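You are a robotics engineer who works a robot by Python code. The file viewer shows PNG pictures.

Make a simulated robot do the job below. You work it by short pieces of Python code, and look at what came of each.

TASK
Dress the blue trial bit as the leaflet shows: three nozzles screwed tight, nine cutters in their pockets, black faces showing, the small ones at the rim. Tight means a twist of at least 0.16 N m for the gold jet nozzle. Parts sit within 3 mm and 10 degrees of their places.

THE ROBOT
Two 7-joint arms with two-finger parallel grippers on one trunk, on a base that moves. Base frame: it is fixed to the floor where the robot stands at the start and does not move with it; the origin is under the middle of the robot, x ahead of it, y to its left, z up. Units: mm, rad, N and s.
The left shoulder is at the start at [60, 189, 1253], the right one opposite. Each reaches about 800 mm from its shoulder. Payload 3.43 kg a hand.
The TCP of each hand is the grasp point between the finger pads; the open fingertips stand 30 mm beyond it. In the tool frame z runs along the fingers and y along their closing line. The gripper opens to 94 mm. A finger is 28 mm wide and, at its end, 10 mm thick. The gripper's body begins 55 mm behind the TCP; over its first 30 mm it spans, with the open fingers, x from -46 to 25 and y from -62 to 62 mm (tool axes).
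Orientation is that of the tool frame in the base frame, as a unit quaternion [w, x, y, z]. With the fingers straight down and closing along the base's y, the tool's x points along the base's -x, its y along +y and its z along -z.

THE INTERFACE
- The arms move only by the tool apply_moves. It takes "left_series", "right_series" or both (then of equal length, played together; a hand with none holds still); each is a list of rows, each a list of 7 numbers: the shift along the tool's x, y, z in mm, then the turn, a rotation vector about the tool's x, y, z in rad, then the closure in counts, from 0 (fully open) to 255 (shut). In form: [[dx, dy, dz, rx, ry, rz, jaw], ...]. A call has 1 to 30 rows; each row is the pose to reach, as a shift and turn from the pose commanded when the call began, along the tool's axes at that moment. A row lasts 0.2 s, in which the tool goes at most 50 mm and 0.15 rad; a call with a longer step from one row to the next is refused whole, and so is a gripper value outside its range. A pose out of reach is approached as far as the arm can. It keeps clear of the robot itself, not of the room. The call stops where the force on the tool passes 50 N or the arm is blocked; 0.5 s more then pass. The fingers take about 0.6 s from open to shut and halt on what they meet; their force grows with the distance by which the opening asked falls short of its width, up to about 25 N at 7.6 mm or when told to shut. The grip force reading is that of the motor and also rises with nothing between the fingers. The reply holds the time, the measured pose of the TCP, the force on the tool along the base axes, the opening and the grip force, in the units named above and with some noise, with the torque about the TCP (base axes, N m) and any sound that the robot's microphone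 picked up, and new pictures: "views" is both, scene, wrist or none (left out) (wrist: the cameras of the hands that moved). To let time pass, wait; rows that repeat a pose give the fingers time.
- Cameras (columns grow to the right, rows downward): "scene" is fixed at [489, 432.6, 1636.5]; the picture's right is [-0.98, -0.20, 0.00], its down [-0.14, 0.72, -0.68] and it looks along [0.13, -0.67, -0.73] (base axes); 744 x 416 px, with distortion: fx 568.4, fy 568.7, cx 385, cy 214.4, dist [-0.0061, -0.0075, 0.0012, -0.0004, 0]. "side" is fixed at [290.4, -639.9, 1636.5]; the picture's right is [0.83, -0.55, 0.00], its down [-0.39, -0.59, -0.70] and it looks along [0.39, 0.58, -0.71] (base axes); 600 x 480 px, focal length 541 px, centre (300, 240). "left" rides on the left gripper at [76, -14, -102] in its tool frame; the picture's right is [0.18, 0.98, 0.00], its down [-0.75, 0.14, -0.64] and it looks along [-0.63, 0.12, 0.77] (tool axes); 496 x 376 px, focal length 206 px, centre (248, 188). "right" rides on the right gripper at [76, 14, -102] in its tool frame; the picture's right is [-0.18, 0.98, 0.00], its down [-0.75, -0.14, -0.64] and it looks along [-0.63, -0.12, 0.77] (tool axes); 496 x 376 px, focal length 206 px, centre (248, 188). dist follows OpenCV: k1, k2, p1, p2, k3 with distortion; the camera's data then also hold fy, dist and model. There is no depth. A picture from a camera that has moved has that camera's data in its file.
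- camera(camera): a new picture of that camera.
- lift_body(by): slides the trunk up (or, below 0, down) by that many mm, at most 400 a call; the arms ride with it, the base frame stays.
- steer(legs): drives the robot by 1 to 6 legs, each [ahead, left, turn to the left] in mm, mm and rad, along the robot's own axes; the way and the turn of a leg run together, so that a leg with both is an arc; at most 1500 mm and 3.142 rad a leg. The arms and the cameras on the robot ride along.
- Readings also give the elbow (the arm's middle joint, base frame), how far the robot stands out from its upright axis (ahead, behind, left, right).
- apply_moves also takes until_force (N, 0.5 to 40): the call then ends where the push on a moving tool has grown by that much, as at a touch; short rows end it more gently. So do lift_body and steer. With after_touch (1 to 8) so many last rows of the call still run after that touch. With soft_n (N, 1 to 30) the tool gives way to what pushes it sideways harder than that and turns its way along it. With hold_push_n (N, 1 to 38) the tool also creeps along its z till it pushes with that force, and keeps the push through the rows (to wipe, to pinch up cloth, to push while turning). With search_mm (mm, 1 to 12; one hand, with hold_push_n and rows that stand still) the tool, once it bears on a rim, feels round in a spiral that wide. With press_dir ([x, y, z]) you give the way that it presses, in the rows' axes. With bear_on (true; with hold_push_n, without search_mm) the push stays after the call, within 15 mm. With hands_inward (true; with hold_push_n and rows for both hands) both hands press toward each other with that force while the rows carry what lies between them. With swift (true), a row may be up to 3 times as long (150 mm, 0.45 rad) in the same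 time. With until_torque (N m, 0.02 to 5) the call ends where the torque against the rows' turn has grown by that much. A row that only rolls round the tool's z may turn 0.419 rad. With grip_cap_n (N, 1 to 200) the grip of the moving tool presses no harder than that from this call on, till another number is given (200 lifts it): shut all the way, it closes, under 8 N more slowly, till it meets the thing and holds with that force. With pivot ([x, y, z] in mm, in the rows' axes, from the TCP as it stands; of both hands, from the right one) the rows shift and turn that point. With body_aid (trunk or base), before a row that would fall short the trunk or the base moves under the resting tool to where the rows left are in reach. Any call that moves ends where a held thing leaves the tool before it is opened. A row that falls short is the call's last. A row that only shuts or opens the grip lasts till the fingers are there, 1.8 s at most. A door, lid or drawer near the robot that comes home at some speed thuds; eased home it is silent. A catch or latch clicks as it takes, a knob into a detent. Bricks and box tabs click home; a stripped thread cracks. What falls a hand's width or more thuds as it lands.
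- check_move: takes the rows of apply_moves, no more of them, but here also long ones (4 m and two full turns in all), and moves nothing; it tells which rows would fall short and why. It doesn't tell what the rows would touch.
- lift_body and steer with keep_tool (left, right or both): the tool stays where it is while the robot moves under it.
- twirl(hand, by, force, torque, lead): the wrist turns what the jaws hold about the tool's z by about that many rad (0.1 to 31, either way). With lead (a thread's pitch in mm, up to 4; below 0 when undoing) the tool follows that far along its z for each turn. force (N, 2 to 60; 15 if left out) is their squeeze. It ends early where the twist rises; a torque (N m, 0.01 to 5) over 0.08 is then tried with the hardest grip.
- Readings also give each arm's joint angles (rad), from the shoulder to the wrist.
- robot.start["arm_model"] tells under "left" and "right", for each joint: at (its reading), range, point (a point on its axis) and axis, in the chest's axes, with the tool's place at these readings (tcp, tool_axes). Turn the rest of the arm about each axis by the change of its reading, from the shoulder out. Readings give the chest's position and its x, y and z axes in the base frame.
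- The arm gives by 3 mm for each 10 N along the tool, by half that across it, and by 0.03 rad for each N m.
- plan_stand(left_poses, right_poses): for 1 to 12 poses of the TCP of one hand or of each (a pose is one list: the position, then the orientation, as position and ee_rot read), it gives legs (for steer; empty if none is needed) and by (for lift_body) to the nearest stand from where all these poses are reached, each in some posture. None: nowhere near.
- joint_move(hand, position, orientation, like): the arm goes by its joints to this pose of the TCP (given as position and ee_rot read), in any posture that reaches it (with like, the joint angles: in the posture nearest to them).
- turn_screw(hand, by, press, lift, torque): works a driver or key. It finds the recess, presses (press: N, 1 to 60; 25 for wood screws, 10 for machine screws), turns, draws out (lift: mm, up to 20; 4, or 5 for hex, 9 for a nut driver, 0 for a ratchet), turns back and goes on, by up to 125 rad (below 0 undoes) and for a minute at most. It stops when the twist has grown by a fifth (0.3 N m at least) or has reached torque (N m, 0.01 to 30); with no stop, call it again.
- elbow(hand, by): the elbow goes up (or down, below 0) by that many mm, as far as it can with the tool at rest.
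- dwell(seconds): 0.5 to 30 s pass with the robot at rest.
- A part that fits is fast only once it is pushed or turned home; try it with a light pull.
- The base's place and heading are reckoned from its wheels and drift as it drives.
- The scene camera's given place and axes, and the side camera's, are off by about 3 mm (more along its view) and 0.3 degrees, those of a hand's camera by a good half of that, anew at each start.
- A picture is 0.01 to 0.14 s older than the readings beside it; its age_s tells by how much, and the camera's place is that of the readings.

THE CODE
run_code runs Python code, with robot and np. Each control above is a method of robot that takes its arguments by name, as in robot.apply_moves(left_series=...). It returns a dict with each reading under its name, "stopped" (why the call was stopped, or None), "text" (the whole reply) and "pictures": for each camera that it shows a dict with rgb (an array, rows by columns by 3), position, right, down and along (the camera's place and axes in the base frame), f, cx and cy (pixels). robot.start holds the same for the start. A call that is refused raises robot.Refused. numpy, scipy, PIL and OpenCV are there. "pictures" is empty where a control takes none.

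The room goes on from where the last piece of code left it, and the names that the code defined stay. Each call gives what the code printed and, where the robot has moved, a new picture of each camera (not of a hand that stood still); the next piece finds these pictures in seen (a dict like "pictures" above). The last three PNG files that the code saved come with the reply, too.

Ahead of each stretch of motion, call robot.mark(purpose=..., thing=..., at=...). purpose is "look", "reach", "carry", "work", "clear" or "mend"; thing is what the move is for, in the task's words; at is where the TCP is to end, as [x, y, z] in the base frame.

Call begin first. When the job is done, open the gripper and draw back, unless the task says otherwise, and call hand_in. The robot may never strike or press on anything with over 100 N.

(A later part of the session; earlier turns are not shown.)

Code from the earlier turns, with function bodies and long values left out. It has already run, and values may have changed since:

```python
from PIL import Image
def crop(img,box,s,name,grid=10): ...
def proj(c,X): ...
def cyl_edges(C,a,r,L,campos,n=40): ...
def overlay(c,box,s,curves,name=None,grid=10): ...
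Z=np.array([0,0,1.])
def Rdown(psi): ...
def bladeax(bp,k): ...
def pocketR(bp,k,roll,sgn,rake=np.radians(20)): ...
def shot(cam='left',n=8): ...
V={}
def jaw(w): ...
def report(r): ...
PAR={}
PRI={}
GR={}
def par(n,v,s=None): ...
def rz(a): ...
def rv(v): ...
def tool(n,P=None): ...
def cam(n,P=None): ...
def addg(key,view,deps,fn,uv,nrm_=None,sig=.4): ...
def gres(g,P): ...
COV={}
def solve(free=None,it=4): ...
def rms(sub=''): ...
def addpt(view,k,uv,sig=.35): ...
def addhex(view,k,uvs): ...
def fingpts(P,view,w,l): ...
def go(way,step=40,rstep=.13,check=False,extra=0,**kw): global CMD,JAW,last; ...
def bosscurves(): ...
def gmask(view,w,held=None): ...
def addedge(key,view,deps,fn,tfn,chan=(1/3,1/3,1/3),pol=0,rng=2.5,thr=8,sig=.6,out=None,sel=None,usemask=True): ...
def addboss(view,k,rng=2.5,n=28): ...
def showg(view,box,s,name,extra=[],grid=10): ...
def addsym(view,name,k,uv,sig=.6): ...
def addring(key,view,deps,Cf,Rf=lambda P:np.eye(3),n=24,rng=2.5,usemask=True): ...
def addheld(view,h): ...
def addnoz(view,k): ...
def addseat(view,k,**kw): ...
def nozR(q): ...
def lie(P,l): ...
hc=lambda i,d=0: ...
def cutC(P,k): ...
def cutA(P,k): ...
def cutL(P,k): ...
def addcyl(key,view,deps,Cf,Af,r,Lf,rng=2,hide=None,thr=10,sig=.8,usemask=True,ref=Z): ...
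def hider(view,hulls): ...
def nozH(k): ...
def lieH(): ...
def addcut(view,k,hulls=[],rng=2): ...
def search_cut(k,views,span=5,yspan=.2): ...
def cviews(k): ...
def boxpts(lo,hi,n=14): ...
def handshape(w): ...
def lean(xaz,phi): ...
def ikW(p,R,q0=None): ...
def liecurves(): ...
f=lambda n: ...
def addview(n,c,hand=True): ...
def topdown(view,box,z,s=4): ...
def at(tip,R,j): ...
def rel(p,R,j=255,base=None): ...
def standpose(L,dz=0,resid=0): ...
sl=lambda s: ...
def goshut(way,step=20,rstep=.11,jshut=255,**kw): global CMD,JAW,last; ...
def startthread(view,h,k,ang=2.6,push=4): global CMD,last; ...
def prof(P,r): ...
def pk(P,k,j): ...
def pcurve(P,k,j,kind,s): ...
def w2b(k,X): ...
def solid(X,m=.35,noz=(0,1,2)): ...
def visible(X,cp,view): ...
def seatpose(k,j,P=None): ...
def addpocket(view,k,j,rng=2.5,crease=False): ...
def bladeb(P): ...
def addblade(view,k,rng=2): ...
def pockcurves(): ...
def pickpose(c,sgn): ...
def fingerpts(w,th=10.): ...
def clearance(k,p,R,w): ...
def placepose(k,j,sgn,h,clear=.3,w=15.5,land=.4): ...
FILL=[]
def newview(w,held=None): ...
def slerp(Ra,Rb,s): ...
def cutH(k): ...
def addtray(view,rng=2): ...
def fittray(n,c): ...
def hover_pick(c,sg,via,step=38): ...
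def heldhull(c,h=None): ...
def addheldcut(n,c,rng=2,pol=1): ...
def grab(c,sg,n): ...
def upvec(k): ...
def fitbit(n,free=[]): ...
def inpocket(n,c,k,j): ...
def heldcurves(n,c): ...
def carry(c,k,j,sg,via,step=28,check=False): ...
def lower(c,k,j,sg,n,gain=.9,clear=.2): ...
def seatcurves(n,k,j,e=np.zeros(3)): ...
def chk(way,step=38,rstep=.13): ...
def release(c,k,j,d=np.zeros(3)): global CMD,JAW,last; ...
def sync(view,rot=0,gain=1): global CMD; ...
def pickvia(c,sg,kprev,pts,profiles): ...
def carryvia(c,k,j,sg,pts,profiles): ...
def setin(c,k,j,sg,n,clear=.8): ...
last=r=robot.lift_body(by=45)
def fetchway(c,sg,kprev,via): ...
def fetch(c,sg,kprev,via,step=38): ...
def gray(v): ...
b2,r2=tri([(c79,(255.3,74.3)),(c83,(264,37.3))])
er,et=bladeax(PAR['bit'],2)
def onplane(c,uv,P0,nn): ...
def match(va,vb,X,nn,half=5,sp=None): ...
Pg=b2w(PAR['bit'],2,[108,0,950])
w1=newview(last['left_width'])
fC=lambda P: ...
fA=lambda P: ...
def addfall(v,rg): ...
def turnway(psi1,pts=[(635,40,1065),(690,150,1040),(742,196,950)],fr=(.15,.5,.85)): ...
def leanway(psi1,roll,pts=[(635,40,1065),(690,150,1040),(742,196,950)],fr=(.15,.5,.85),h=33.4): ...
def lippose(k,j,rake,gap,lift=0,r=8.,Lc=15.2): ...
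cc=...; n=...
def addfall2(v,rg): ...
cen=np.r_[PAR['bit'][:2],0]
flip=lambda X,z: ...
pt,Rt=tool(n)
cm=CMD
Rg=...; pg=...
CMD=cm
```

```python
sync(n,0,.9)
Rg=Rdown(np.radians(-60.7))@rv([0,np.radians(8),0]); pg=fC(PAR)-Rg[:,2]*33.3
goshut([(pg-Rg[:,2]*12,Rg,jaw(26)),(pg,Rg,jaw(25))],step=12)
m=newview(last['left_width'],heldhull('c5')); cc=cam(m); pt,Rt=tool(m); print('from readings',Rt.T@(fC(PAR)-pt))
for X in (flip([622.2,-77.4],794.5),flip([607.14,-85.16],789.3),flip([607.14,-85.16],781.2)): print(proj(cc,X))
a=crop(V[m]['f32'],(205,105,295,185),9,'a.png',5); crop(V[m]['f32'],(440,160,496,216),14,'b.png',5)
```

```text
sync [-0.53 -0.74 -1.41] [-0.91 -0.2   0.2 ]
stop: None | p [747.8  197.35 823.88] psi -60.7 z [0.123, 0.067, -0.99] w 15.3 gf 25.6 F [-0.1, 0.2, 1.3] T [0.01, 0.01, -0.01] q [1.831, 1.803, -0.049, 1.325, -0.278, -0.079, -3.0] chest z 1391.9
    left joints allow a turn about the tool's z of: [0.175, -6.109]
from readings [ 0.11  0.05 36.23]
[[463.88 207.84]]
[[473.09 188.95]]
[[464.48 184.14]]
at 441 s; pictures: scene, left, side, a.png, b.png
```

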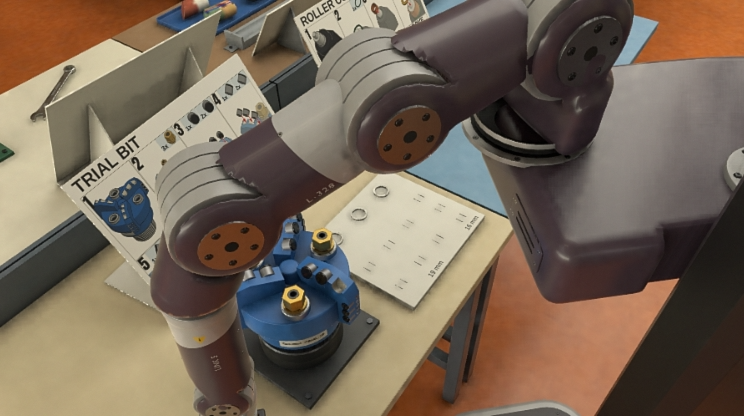

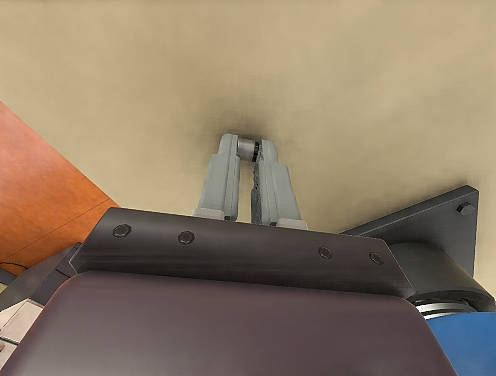

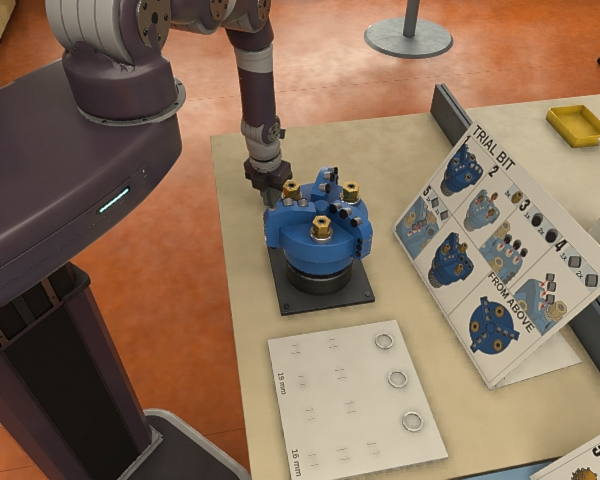

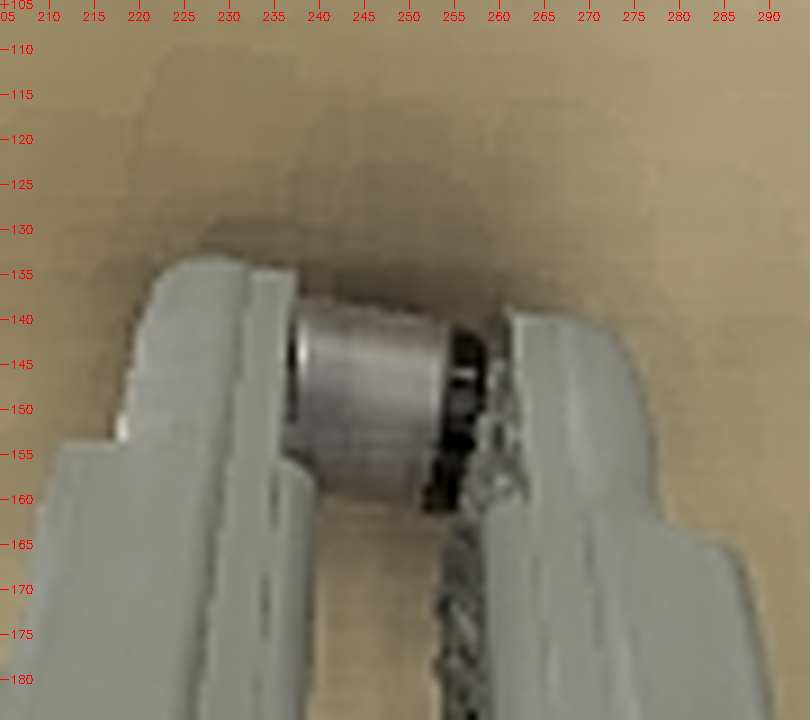

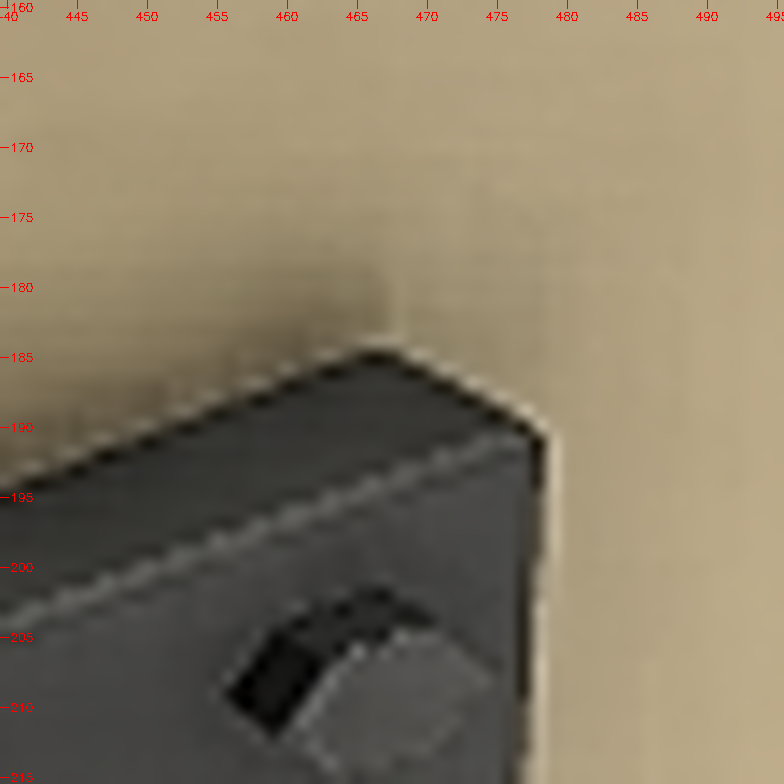

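```python
print(last['left_position'],V[m]['T'][0],CMD[0])
for k in list(GR):
    if k.startswith(n+'.p'): GR.pop(k)
yawp=np.arctan2(75.42+77.56,680.92-622.33)
par('plate',[728.35,-30.56,yawp,94.,790.5,780.5],[3,3,.1,5,5,5])
def platept(P,uv,zi):
    q=P['plate']; uv=np.atleast_2d(uv); return np.c_[(uv*q[3])@rz(q[2])[:2,:2].T+q[:2],np.full(len(uv),q[zi])]
def occl(X,cp):
    t=np.linspace(0,1,60)[:,None,None]; Q=X+(cp-X)*t; rr=np.hypot(Q[...,0]-728.35,Q[...,1]+30.56); z=Q[...,2]
    return (((rr<112)&(z>900)&(z<1025))|((rr<92)&(z>860)&(z<=900))|((rr<68)&(z<=860))).any(0)
def addplate(v,rg):
    c=cam(v)
    for i,(a,b) in enumerate((((-1,-1),(1,-1)),((1,-1),(1,1)),((1,1),(-1,1)),((-1,1),(-1,-1)))):
        s=np.linspace(a,b,30)[1:-1]; mid=(np.array(a)+b)/2; nn=np.r_[rz(PAR['plate'][2])[:2,:2]@mid,0]
        X=platept(PAR,s,4); facing=(c['position']-X[0])@nn>0; zi=5 if facing else 4
        fn=lambda P,s=s,zi=zi: platept(P,s,zi); X=fn(PAR); D=np.tile((X[1]-X[0])/np.linalg.norm(X[1]-X[0]),(len(X),1)); O=X+nn*.3
        addedge('%s.pl%d'%(v,i),v,['plate'],fn,lambda P,D=D:D,(1,0,0),1,rg,18,.6,out=lambda P,O=O:O,sel=~occl(X,c['position']))
vs=[v for v in V if v.startswith('v') and v[1:].isdigit() and 40<=int(v[1:])<=86 and 'd_'+v in COV and COV['d_'+v][:3].max()<.5 and 'mask' in V[v]]
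for rg in(3,1.5):
    for v in vs: addplate(v,rg)
    solve(['plate'],3); print(PAR['plate'],COV['plate'])
for v in vs:
    gs=[g for k,g in GR.items() if k.startswith(v+'.pl')]
    if gs: print(v,[(len(gres(g,PAR)),round(float(np.median(gres(g,PAR)*g['sig'])),2)) for g in gs],end=' | ')
```

```text
[749.3, 196.4, 820.9] [747.8  197.35 823.88] [748.32 197.51 821.  ]
[728.23 -30.98   1.2   94.52 791.49 780.91] [0.05 0.07 0.   0.05 0.15 0.11]
[728.22 -30.99   1.2   94.51 791.5  780.92] [0.05 0.07 0.   0.05 0.14 0.11]
v51 [(27, -0.25), (7, -0.38)] | v52 [(24, -0.25)] | v56 [(20, -0.0), (19, 0.12)] | v57 [(17, 0.0), (18, 0.0)] | v66 [(28, -0.51), (6, 0.19), (6, 0.07)] | v67 [(26, 0.48), (4, 0.88), (9, -0.5)] | v76 [(15, -0.12), (18, -0.38)] | v77 [(14, 0.26), (15, -0.25)] | v78 [(14, -0.37), (8, 0.18)] | v79 [(15, -0.25), (7, 0.12)] | v80 [(15, -0.37), (8, -0.25)] | v81 [(6, 0.37), (16, 0.19)] | v83 [(6, 0.0), (28, 0.24), (13, 0.12)] | v84 [(6, -0.37), (28, 0.25), (13, 0.12)] | v85 [(7, 0.0), (28, 0.12), (13, -0.0)] | v86 [(7, 0.0), (28, 0.12), (13, 0.12)] |
at 441 s; pictures: none, as the robot has not moved
```

```python
PRI['fall'][0][3]=789.1; PRI['fall'][1][3]=.25
for v in (n,m):
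    PAR['d_'+v][:]=0
    for rg in(4,2.5,1.5): addplate(v,rg); solve(['d_'+v],3)
    print(v,PAR['d_'+v],COV['d_'+v],tool(v)[0],[(len(gres(g,PAR)),round(float(np.median(gres(g,PAR)*g['sig'])),2)) for k,g in GR.items() if k.startswith(v+'.pl')])
# the plate's corner and foot as points
cor=[platept(PAR,[s],zi)[0] for s in((1,-1),(1,1),(-1,1),(-1,-1)) for zi in(4,5)]; ct=max(cor[::2],key=lambda X:X[0]); cb=np.r_[ct[:2],PAR['plate'][5]]
for v,ut,ub in((n,(453.2,162.8),(444.2,158.3)),(m,(478.5,190.3),(466.7,184.2))):
    print(v,proj(cam(v),ct)[0]-ut,proj(cam(v),cb)[0]-ub)
    addg(v+'.ct',v,[],lambda P:ct,np.array(ut),sig=.5); addg(v+'.cb',v,[],lambda P:cb,np.array(ub),sig=.5)
solve(['fall','d_'+n,'d_'+m],4)
for v in(n,m):
    pt,Rt=tool(v); print(v,pt,COV['d_'+v][:3],'cutter in tool',Rt.T@(fC(PAR)-pt))
print(PAR['fall'])
h=Rt.T@(fC(PAR)-pt); par('hc5',[h[0],0,h[2]],[1.5,.05,.4])
for rg in(3,1.5): addheldcut(m,'c5',rg,0); solve(['hc5'],2)
print(PAR['hc5']); showg(m,(205,105,295,185),9,'a.png',heldcurves(m,'c5'),grid=5); showg(m,(330,170,496,300),6,'b.png',grid=20)
```

```text
v87 [-0.73  1.29 -0.43 -0.   -0.    0.  ] [0.18 0.15 0.34 0.   0.   0.  ] [743.71 194.82 851.65] [(21, -0.01), (17, -0.0)]
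v88 [-0.47  0.28 -0.42  0.    0.   -0.  ] [0.46 0.92 0.65 0.   0.   0.  ] [747.33 197.64 823.46] [(22, -0.01), (16, 0.02)]
v87 [0.59 0.01] [ 0.17 -0.08]
v88 [ 0.13 -0.01] [ 0.38 -0.27]
v87 [743.54 194.46 851.61] [0.29 0.34 0.37] cutter in tool [ 1.58 -1.5  63.57]
v88 [747.44 197.58 823.44] [0.43 0.92 0.65] cutter in tool [ 0.38  0.57 35.02]
[752.35 199.62  -1.1  788.83]
[-0.62  0.   34.86]
at 441 s; pictures: a.png, b.png
```

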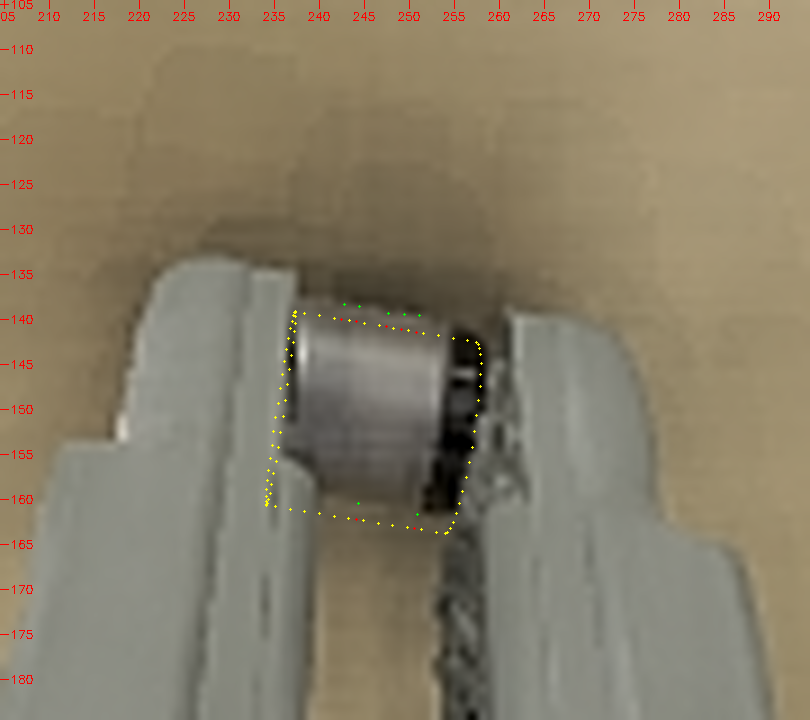

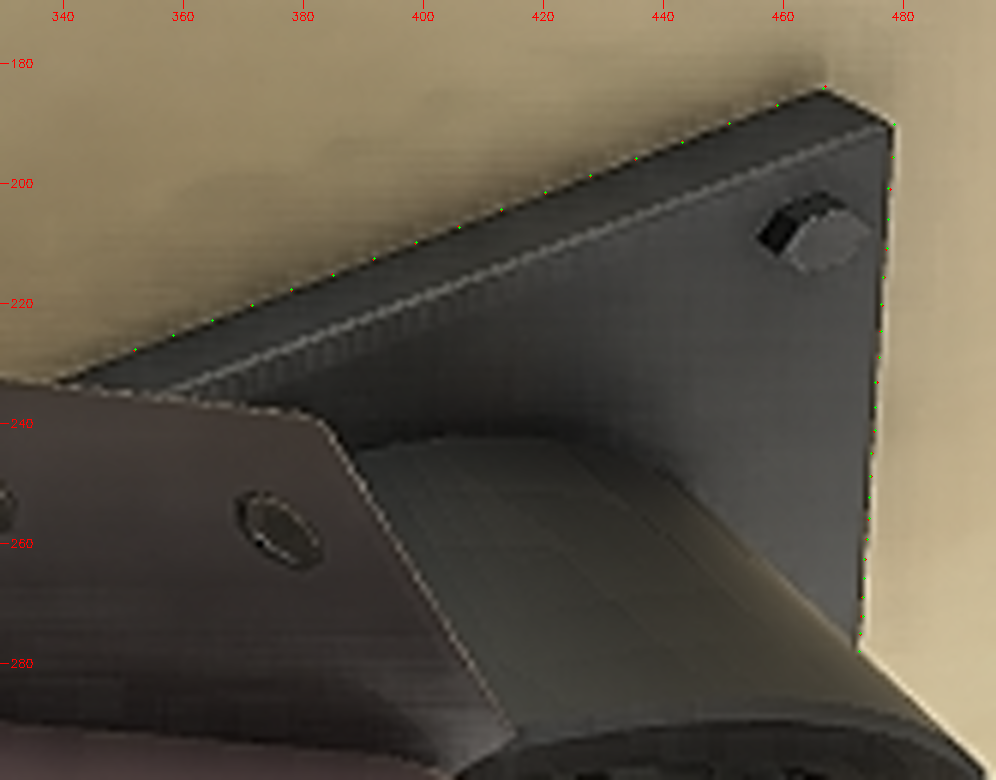

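```python
p,R=CMD; R2=pocketR(PAR['bit'],2,np.radians(22),1,np.radians(8)); Cc,mg=lippose(2,2,np.radians(8),.6); p2=np.ravel(Cc)-R2[:,2]*34.3
first=(p+[-2,-1,26],slerp(R,R2,.04),255)
rest=[(np.array([735,190,930.]),slerp(R,R2,.25),255),(np.array([690,150,1030.]),slerp(R,R2,.55),255),(np.array([640,55,1068.]),slerp(R,R2,.9),255),(p2+[0,0,42],R2,255),(p2+[0,0,17],R2,255)]
t=chk([first]+rest+[(p2,R2,255)],28,.12); print(t)
if 'every row' in t:
    robot.mark(purpose='mend',thing='cutter',at=list(map(float,p2)))
    go([first],step=10); m2=newview(last['left_width'],heldhull('c5'))
    Image.fromarray(np.hstack([crop(V[v]['f32'],(220,120,280,180),10,None,5) for v in(m,m2)])).save('a.png')
```

```text
every row is in reach
stop: None | p [745.5  195.9  848.95] psi -55.8 z [0.133, 0.053, -0.99] w 15.3 gf 25.4 F [0.1, 0.6, -0.2] T [-0.01, -0.02, 0.01] q [1.841, 1.707, -0.04, 1.447, -0.335, -0.117, -2.864] chest z 1391.8
    left joints allow a turn about the tool's z of: [0.175, -5.934]
    err [-0.82 -0.61  1.96] [-0.04 -0.48 -0.08]
at 442 s; pictures: scene, left, side, a.png
```

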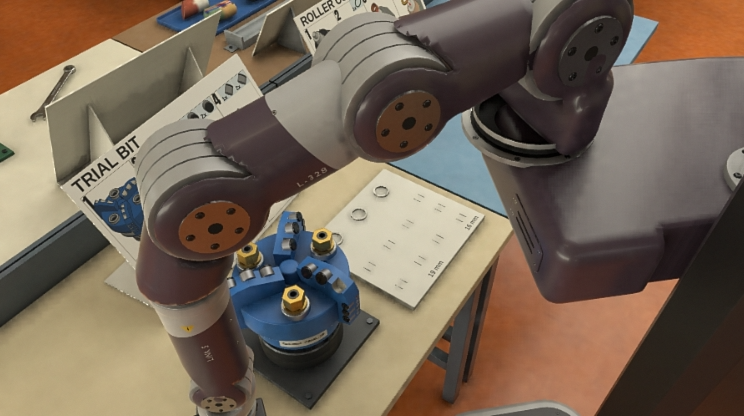

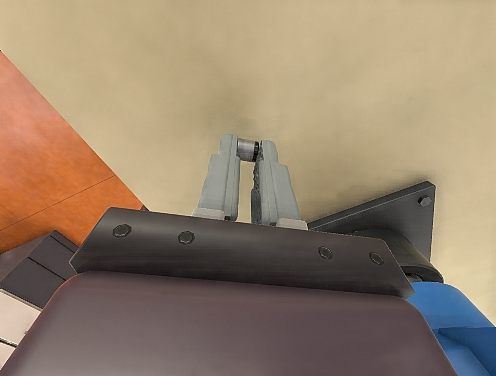

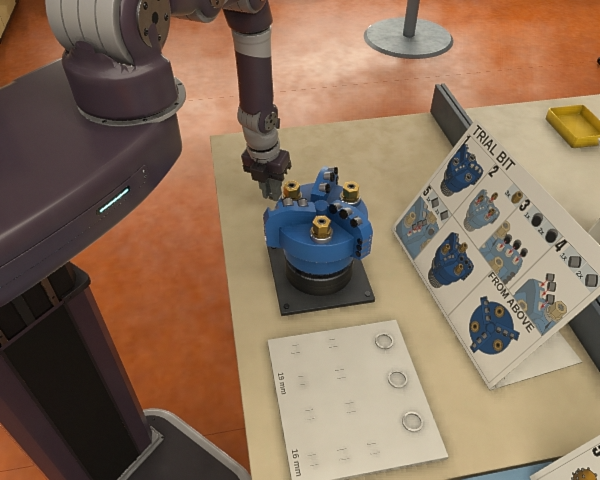

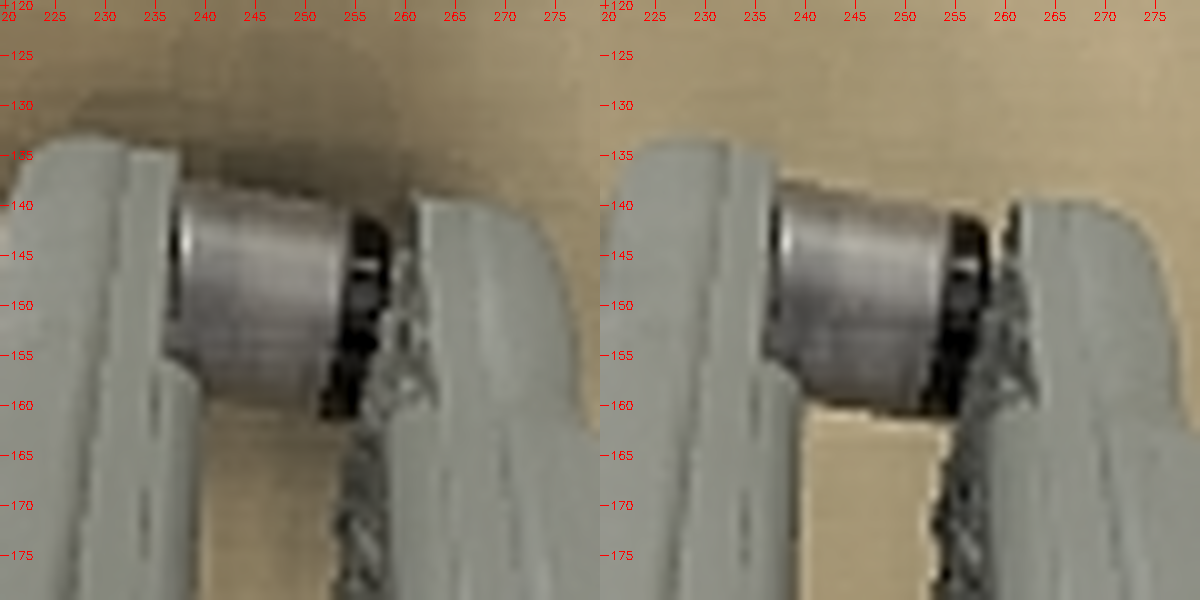

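```python
for k in list(GR):
    if k.endswith('.hc5'): GR.pop(k)
par('hc5',[1.3,0,34.3],[1.5,.05,.5])
for rg in(2.5,1.2): addheldcut(m2,'c5',rg,1); solve(['hc5'],2)
print(PAR['hc5']); p2=np.ravel(Cc)-R2@PAR['hc5']
rest=rest[:3]+[(p2+[0,0,42],R2,255),(p2+[0,0,16],R2,255)]
t=chk(rest+[(p2,R2,255)],26,.115); print(t)
if 'every row' in t:
    robot.mark(purpose='mend',thing='cutter',at=list(map(float,p2)))
    r=go(rest,step=26,rstep=.115,extra=1); n=newview(last['left_width'],heldhull('c5',PAR['hc5']))
    fitbit(n)
    for rg in(2.5,1.5): addplate(n,rg); solve(['d_'+n],2)
    print(PAR['d_'+n],COV['d_'+n]); inpocket(n,'c5',2,2); showg(n,(110,0,400,235),4,'a.png',heldcurves(n,'c5'))
```

```text
[ 1.05 -0.   34.4 ]
every row is in reach
stop: None | p [ 631.01   -0.7  1036.07] psi 68.8 z [0.399, -0.018, -0.917] w 15.3 gf 24.8 F [1.0, -0.2, -1.4] T [0.01, 0.01, -0.02] q [1.491, 0.958, 0.689, 2.292, -0.152, -1.192, -0.621] chest z 1391.1
    left joints allow a turn about the tool's z of: [2.269, -3.491]
    err [-0.61  0.4   0.93] [-0.15 -0.18 -0.06]
   v90 edges 55 median px 0.23 d [0.18 0.6  1.07] sd [0.38 0.21 0.36]
[ 0.43  0.53  0.8  -0.   -0.   -0.  ] [0.25 0.19 0.2  0.   0.   0.  ]
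  cutter from its seat: radial 0.33, along axis 8.92, up 16.67; finger over blade 18.58; axis off 12.2 deg
at 448 s; pictures: scene, left, side, a.png
```

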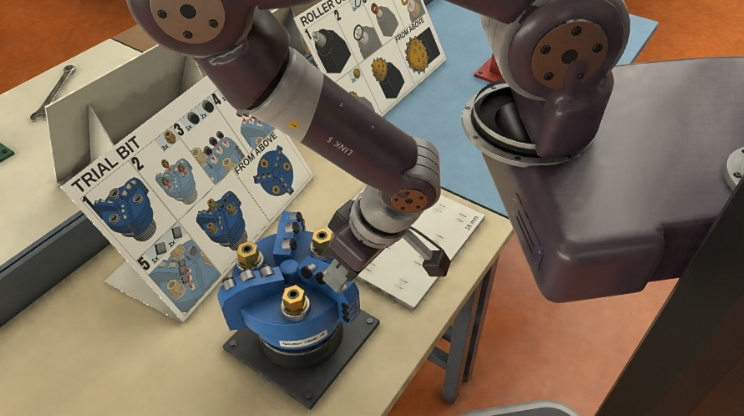

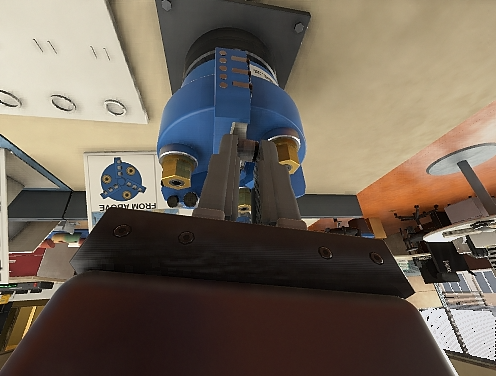

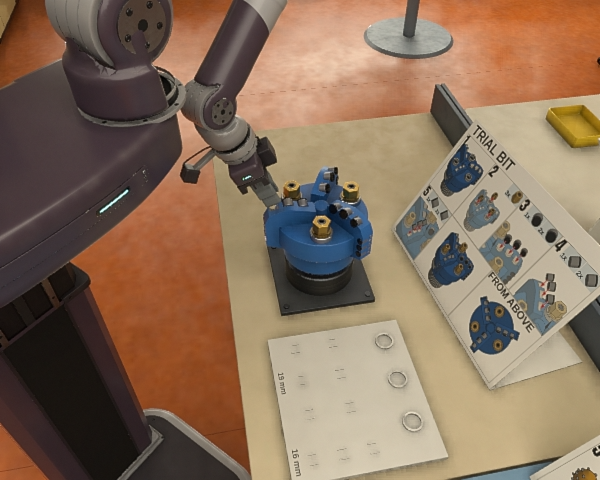

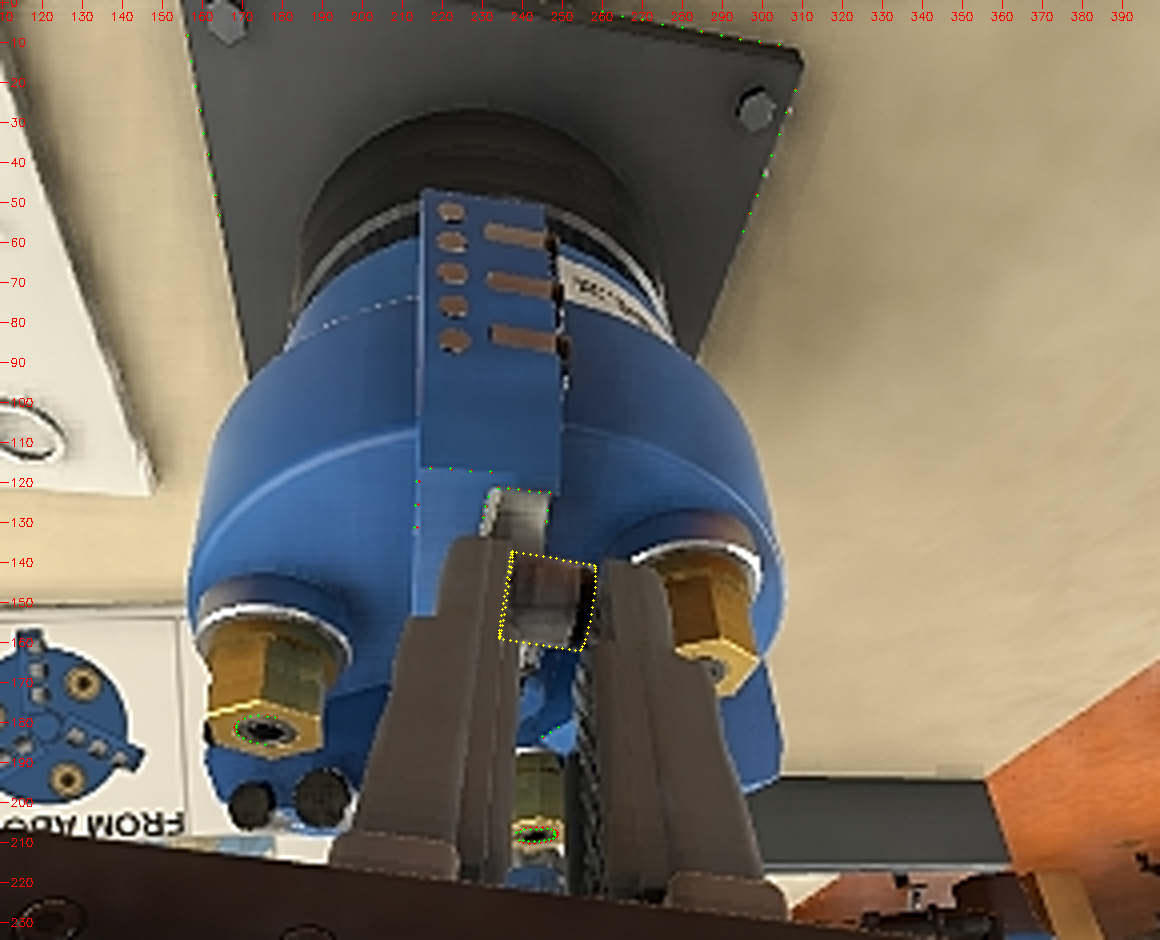

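```python
def lipoff(v,rake=8,gap=.6):
    p,R=tool(v); Cc,_=lippose(2,2,np.radians(rake),gap); e=p+R@PAR['hc5']-np.ravel(Cc); er,et=bladeax(PAR['bit'],2); b=w2b(2,(p+R@PAR['hc5'])[None])[0]
    print('  from the lip pose: radial %.2f forward %.2f up %.2f | weight behind lip %.2f | finger over blade %.2f | rake %.1f yaw %.1f'%(e@er,e@et,e[2],-b[1],clearance(2,p,R,15.3),np.degrees(np.arcsin(R[2,1])),np.degrees(np.arcsin(R[:,1]@er)))); return e
lipoff(n)
V['x']=dict(shot('scene'),fix='sc'); V['y']=dict(shot('side'),fix='sd')
def cv(v,view):
    p,R=tool(view); c=cam(v); out=[(cyl_edges(p+R@PAR['hc5'],R[:,1],8,15.2,c['position'])[0],(255,255,0))]
    out.append((p+np.array([[x,s*7.6+s*y,30] for s in(1,-1) for y in (0,10) for x in np.linspace(-13.7,13.7,12)])@R.T,(255,0,0)))
    for k in range(3):
        for j in range(3):
            C_,a_=seatpose(k,j); out.append((cyl_edges(C_-a_*.25,a_,9.5 if j<2 else 8,15,c['position'])[0][::2],(0,255,0)))
    return out
bx=(295,245,365,305); Image.fromarray(np.hstack([crop(V['x']['f32'],bx,11,None,10),overlay(cam('x'),bx,11,cv('x',n),None,10)])).save('a.png')
bx=(250,175,320,225); Image.fromarray(np.hstack([crop(V['y']['f32'],bx,11,None,10),overlay(cam('y'),bx,11,cv('y',n),None,10)])).save('b.png')
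showg(n,(210,105,280,170),13,'c.png',heldcurves(n,'c5'),5)
```

```text
from the lip pose: radial 0.33 forward 0.70 up 17.78 | weight behind lip 2.25 | finger over blade 18.60 | rake 7.8 yaw -0.0
at 448 s; pictures: a.png, b.png, c.png
```

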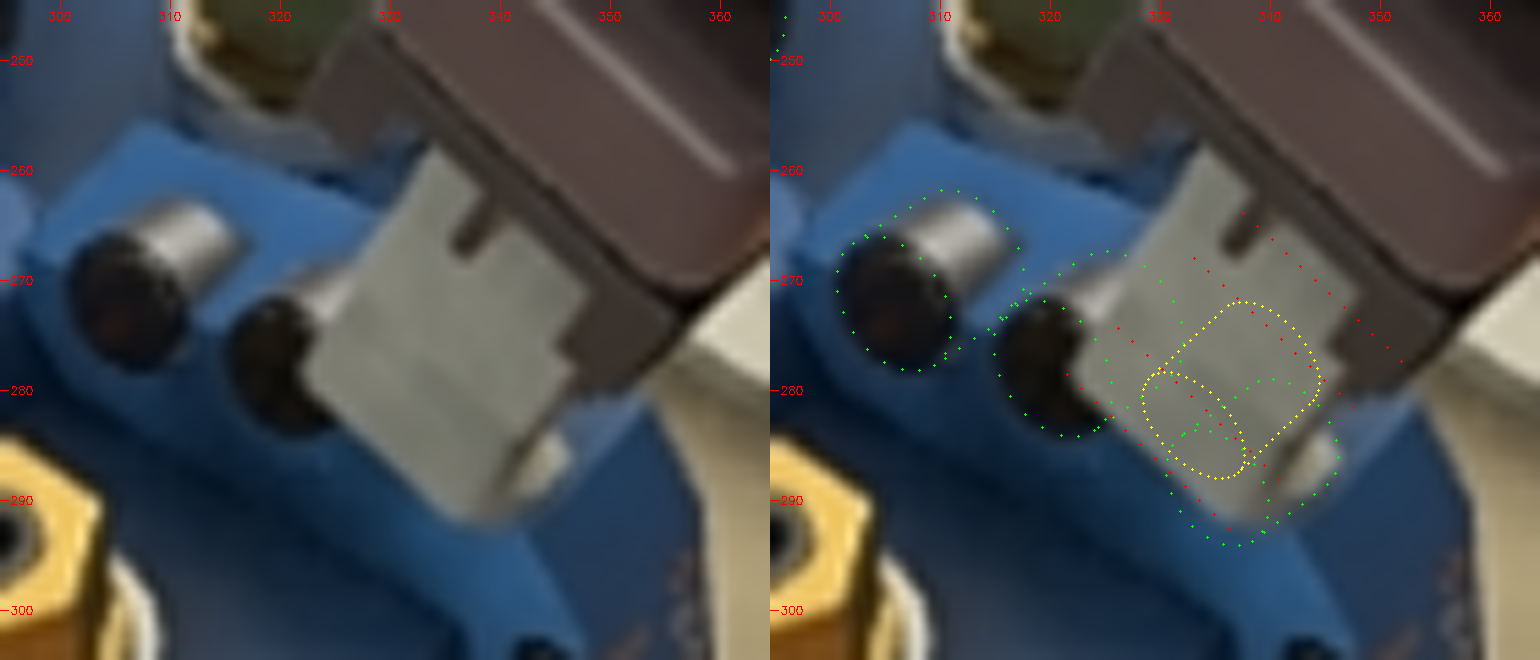

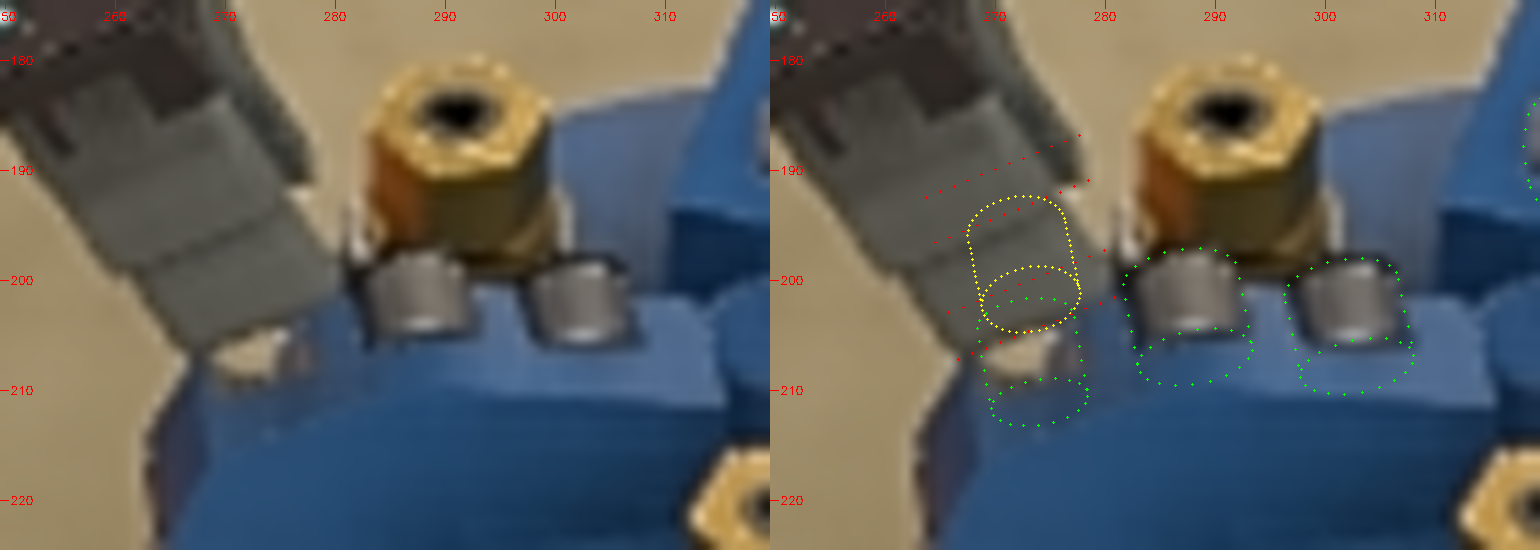

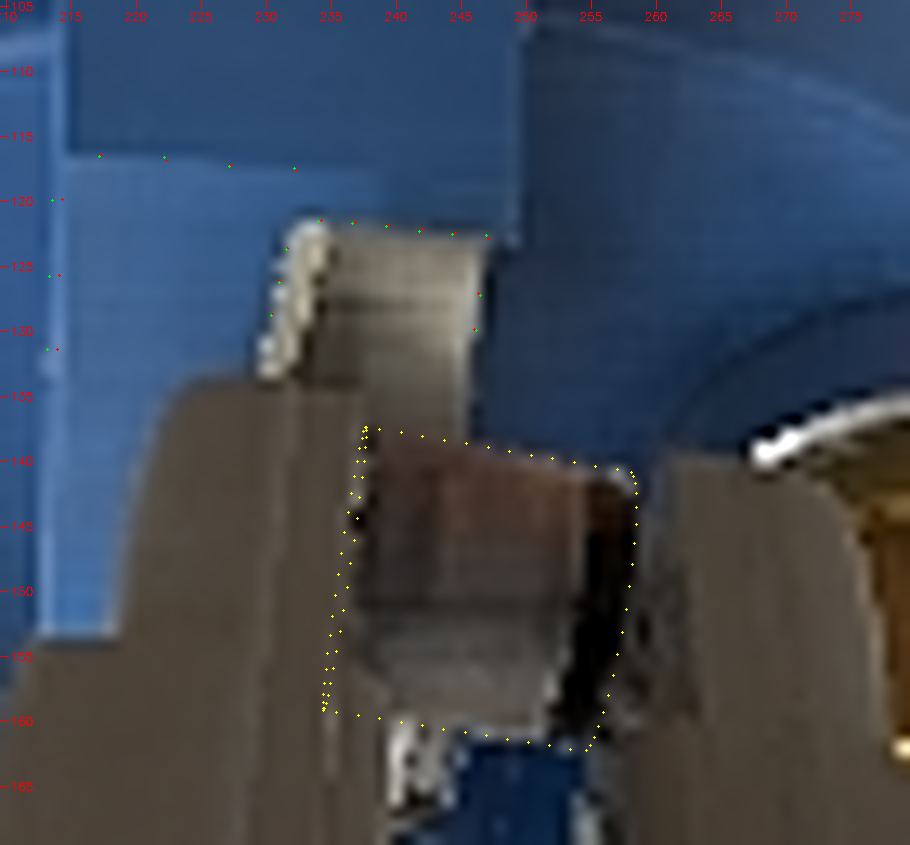

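```python
sync(n,.4,1)
R2=pocketR(PAR['bit'],2,np.radians(22),1,np.radians(8.5)); Cc,mg=lippose(2,2,np.radians(8.5),.5); p2=np.ravel(Cc)-R2@PAR['hc5']+[0,0,.3]
print(clearance(2,p2,R2,15.3),mg)
r=go([(p2+[0,0,11],R2,255),(p2,R2,255)],step=2.5,until_force=2.5,extra=2)
m=newview(last['left_width'],heldhull('c5',PAR['hc5']))
def track(va,vb):
    ca=cam(va); k=0
    F=[((166,5),[0,0,795],Z,5),((298,26.5),[0,0,795],Z,6),((115,108),[0,0,793],Z,13),((63,102),[0,0,793],Z,14),((98,54),[0,0,792],Z,11)]+[(u,Pg,er,4) for u in [(222.3,52.3),(222.3,59.7),(222.5,67.5),(222.7,76),(223,84.7),(234,57.8),(234.5,69.8),(235,83.3)]]
    for i,(u,P0,nn,h) in enumerate(F):
        X=onplane(ca,u,np.array(P0,float).ravel(),nn); ub,s,q=match(va,vb,X,nn,h)
        if q>.8 and abs(s).max()<3.5: addg(vb+'.t%d'%i,vb,[],lambda P,X=X:X,ub,sig=.3); k+=1
    solve(['d_'+vb],3)
    for rg in(2,1.2): addplate(vb,rg); addblade(vb,2,rg); solve(['d_'+vb],2)
    print('  tracked',k,PAR['d_'+vb][:3],COV['d_'+vb][:3])
track(n,m); e=lipoff(m,8.5,.5); print([l for l in last['text'].split('\n') if 'left_mean' in l or 'left_wrist' in l])
showg(m,(205,105,285,180),12,'a.png',heldcurves(m,'c5'),5)
```

```text
sync [-0.18  0.94  1.73] [-0.25 -0.22 -0.09]
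0.7474217934645822 3.1120229670354194
stop: stopped in row 10 (left hand): the force on the tool changed by as much as was asked; the commanded pose now lies on the row's line, as far along as the tool got | p [ 631.39   -2.24 1019.36] psi 68.7 z [0.397, -0.011, -0.918] w 15.3 gf 25.2 F [-0.8, 1.8, 1.0] T [0.06, 0.0, -0.01] q [1.463, 1.014, 0.705, 2.231, -0.129, -1.203, -0.607] chest z 1391.1
    left joints allow a turn about the tool's z of: [2.269, -3.491]
    stopped in row 10 (left hand): the force on the tool changed by as much as was asked; the commanded pose now lies on the row's line, as far along as the tool got
  tracked 11 [-0.37  0.63  0.23] [0.25 0.13 0.29]
  from the lip pose: radial 0.40 forward -0.36 up 0.50 | weight behind lip 3.47 | finger over blade 1.17 | rake 8.3 yaw -0.0
['left_wrist_force: [-0.8, 1.8, 1.0]', 'left_wrist_torque: [0.06, 0.0, -0.01]']
at 450 s; pictures: scene, left, side, a.png
```

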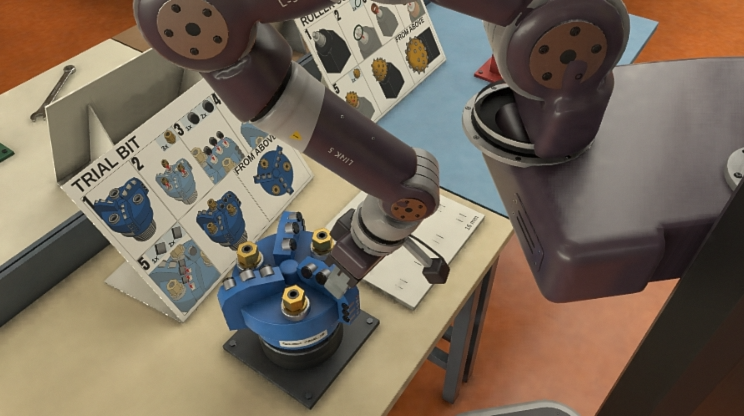

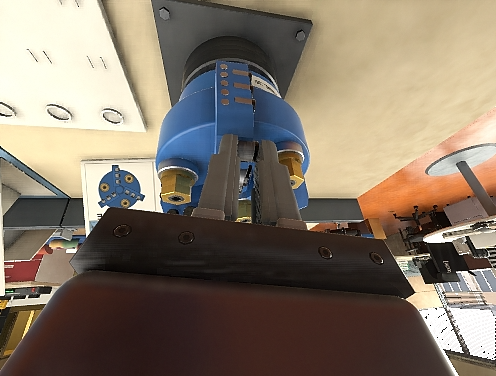

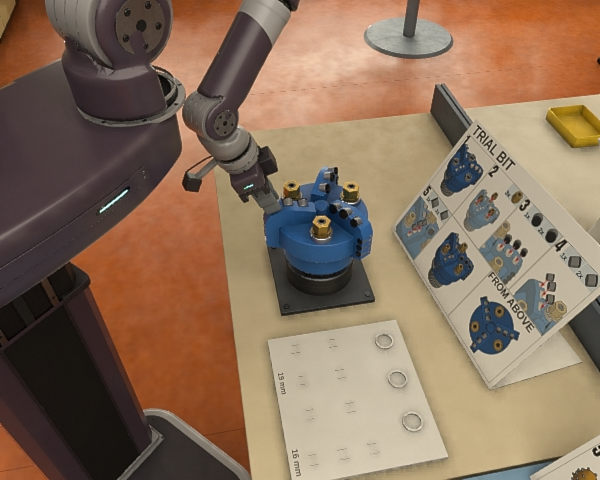

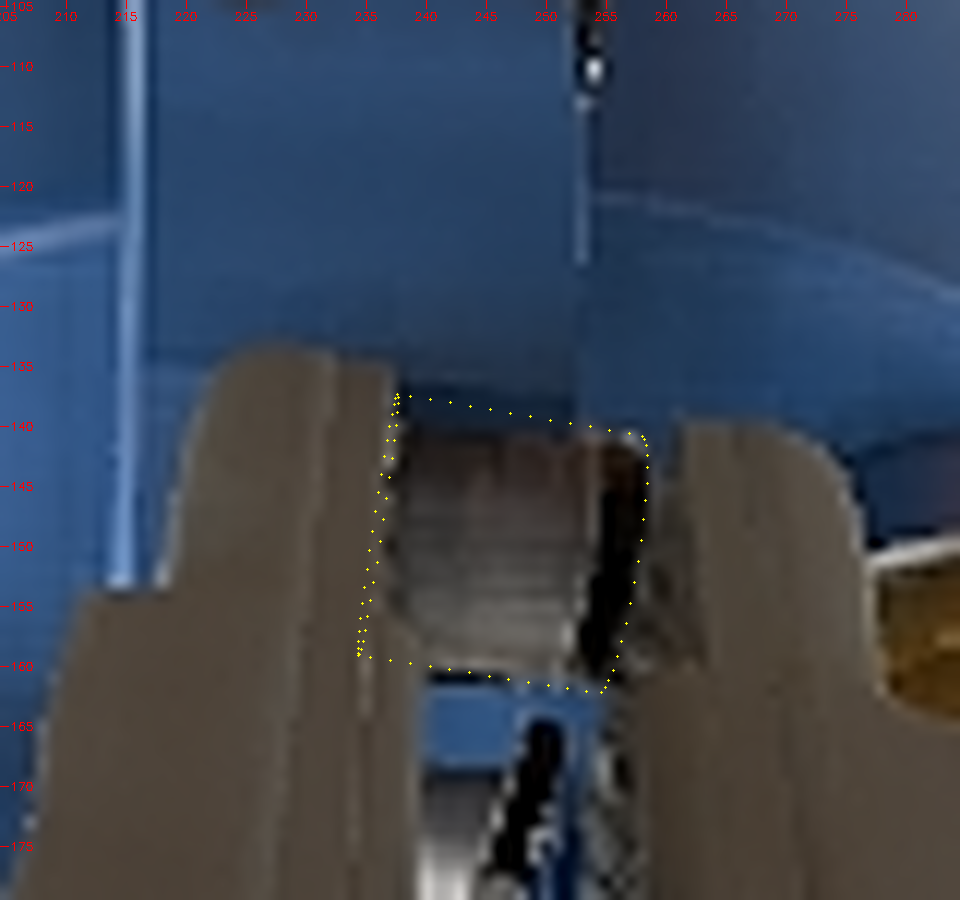

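```python
robot.mark(purpose='clear',thing='cutter',at=list(map(float,CMD[0])))
last=r=robot.apply_moves(left_series=[[0,0,0,0,0,0,round(jaw(20))]]); report(r); JAW=jaw(20); FILL.append((2,2))
m3=newview(last['left_width']); track(n,m3)
bx=(215,115,285,185); Image.fromarray(np.hstack([crop(V[m3]['f32'],bx,9,None,5),overlay(cam(m3),bx,9,seatcurves(m3,2,2),None,5)])).save('a.png')
```

```text
stop: None | p [ 631.15   -2.37 1019.69] psi 68.7 z [0.397, -0.011, -0.918] w 20.2 gf 0.1 F [0.0, -0.2, 0.3] T [0.0, 0.0, 0.0] q [1.464, 1.012, 0.705, 2.232, -0.129, -1.204, -0.609] chest z 1391.1
    left joints allow a turn about the tool's z of: [2.269, -3.491]
  tracked 11 [-0.45  0.7   0.42] [0.26 0.14 0.3 ]
at 451 s; pictures: scene, left, side, a.png
```

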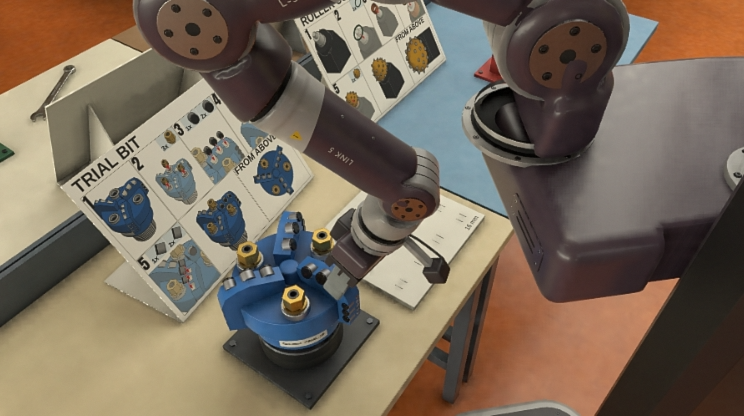

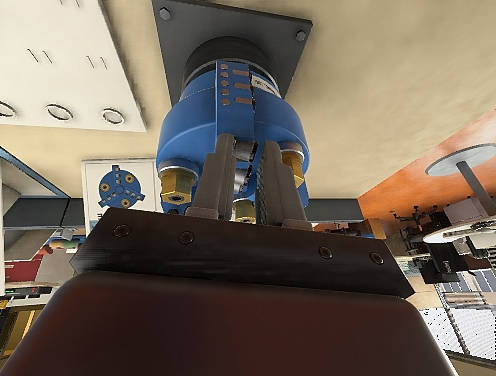

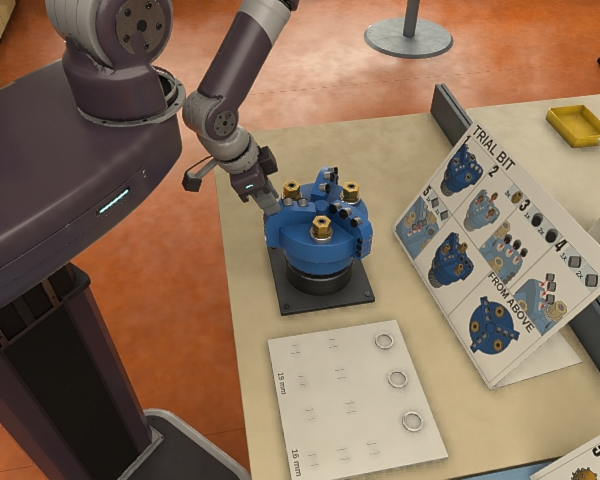

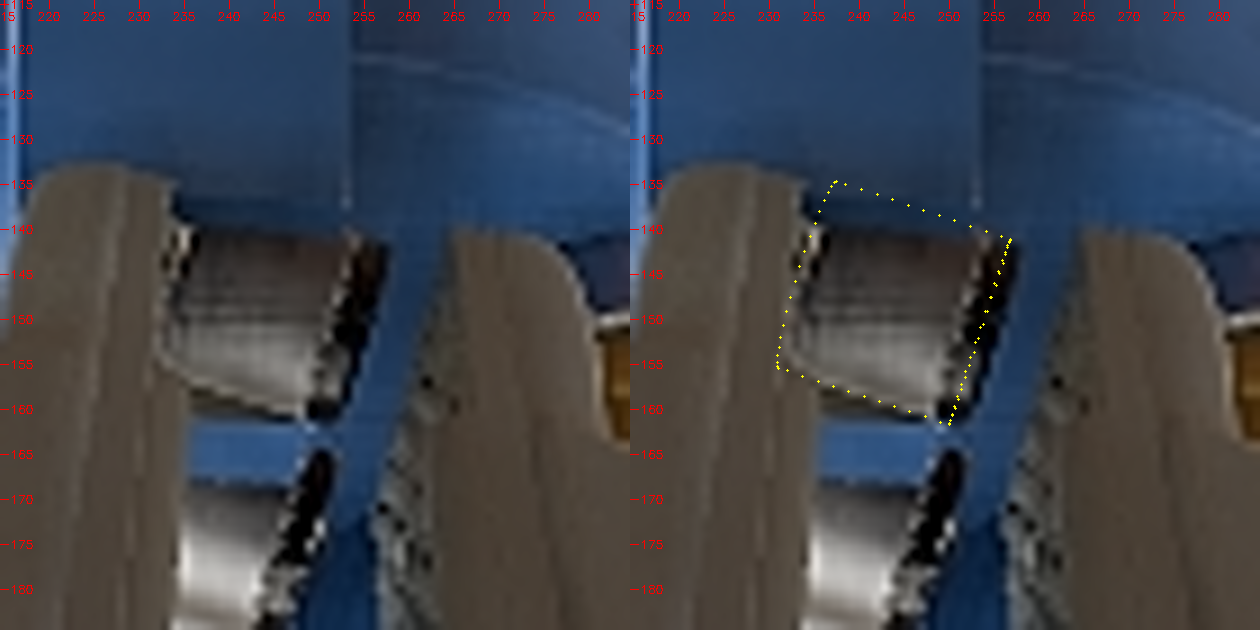

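```python
p,R=CMD; Rv=Rdown(np.radians(69)); pe=np.array([625,-185,1150.])
way=[(p+[0,0,22]-R[:,2]*4,R,JAW),(p+[-2,-25,70],slerp(R,Rv,.35),jaw(45)),(pe,Rv,0)]
t=chk(way,30,.12); print(t)
if 'every row' in t:
    robot.mark(purpose='clear',thing='trial bit',at=list(map(float,pe)))
    r=go(way,step=30,rstep=.12,extra=1)
    V['x']=dict(shot('scene'),fix='sc'); V['y']=dict(shot('side'),fix='sd'); vf=newview(94)
    def allseats(v):
        c=cam(v); out=[]
        for k in range(3):
            for j in range(3):
                C_,a_=seatpose(k,j); out.append((cyl_edges(C_-a_*.25,a_,9.5 if j<2 else 8,15,c['position'])[0][::2],(0,255,0)))
        return out
    bx=(210,200,370,330); Image.fromarray(np.vstack([crop(V['x']['f32'],bx,7,None,20),overlay(cam('x'),bx,7,allseats('x'),None,20)])).save('a.png')
    bx=(255,158,380,250); Image.fromarray(np.vstack([crop(V['y']['f32'],bx,9,None,20),overlay(cam('y'),bx,9,allseats('y'),None,20)])).save('b.png')
```

```text
every row is in reach
stop: None | p [ 624.87 -185.35 1150.46] psi 68.9 z [-0.001, -0.001, -1.0] w 93.9 gf 0.1 F [0.3, -0.5, 0.4] T [-0.03, 0.0, -0.02] q [0.494, 0.456, 0.312, 2.37, 0.367, 0.003, -0.044] chest z 1393.0
    left joints allow a turn about the tool's z of: [6.109, -5.411]
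    err [-0.13 -0.35  0.46] [-0.07  0.04 -0.06]
at 453 s; pictures: scene, left, side, a.png, b.png
```

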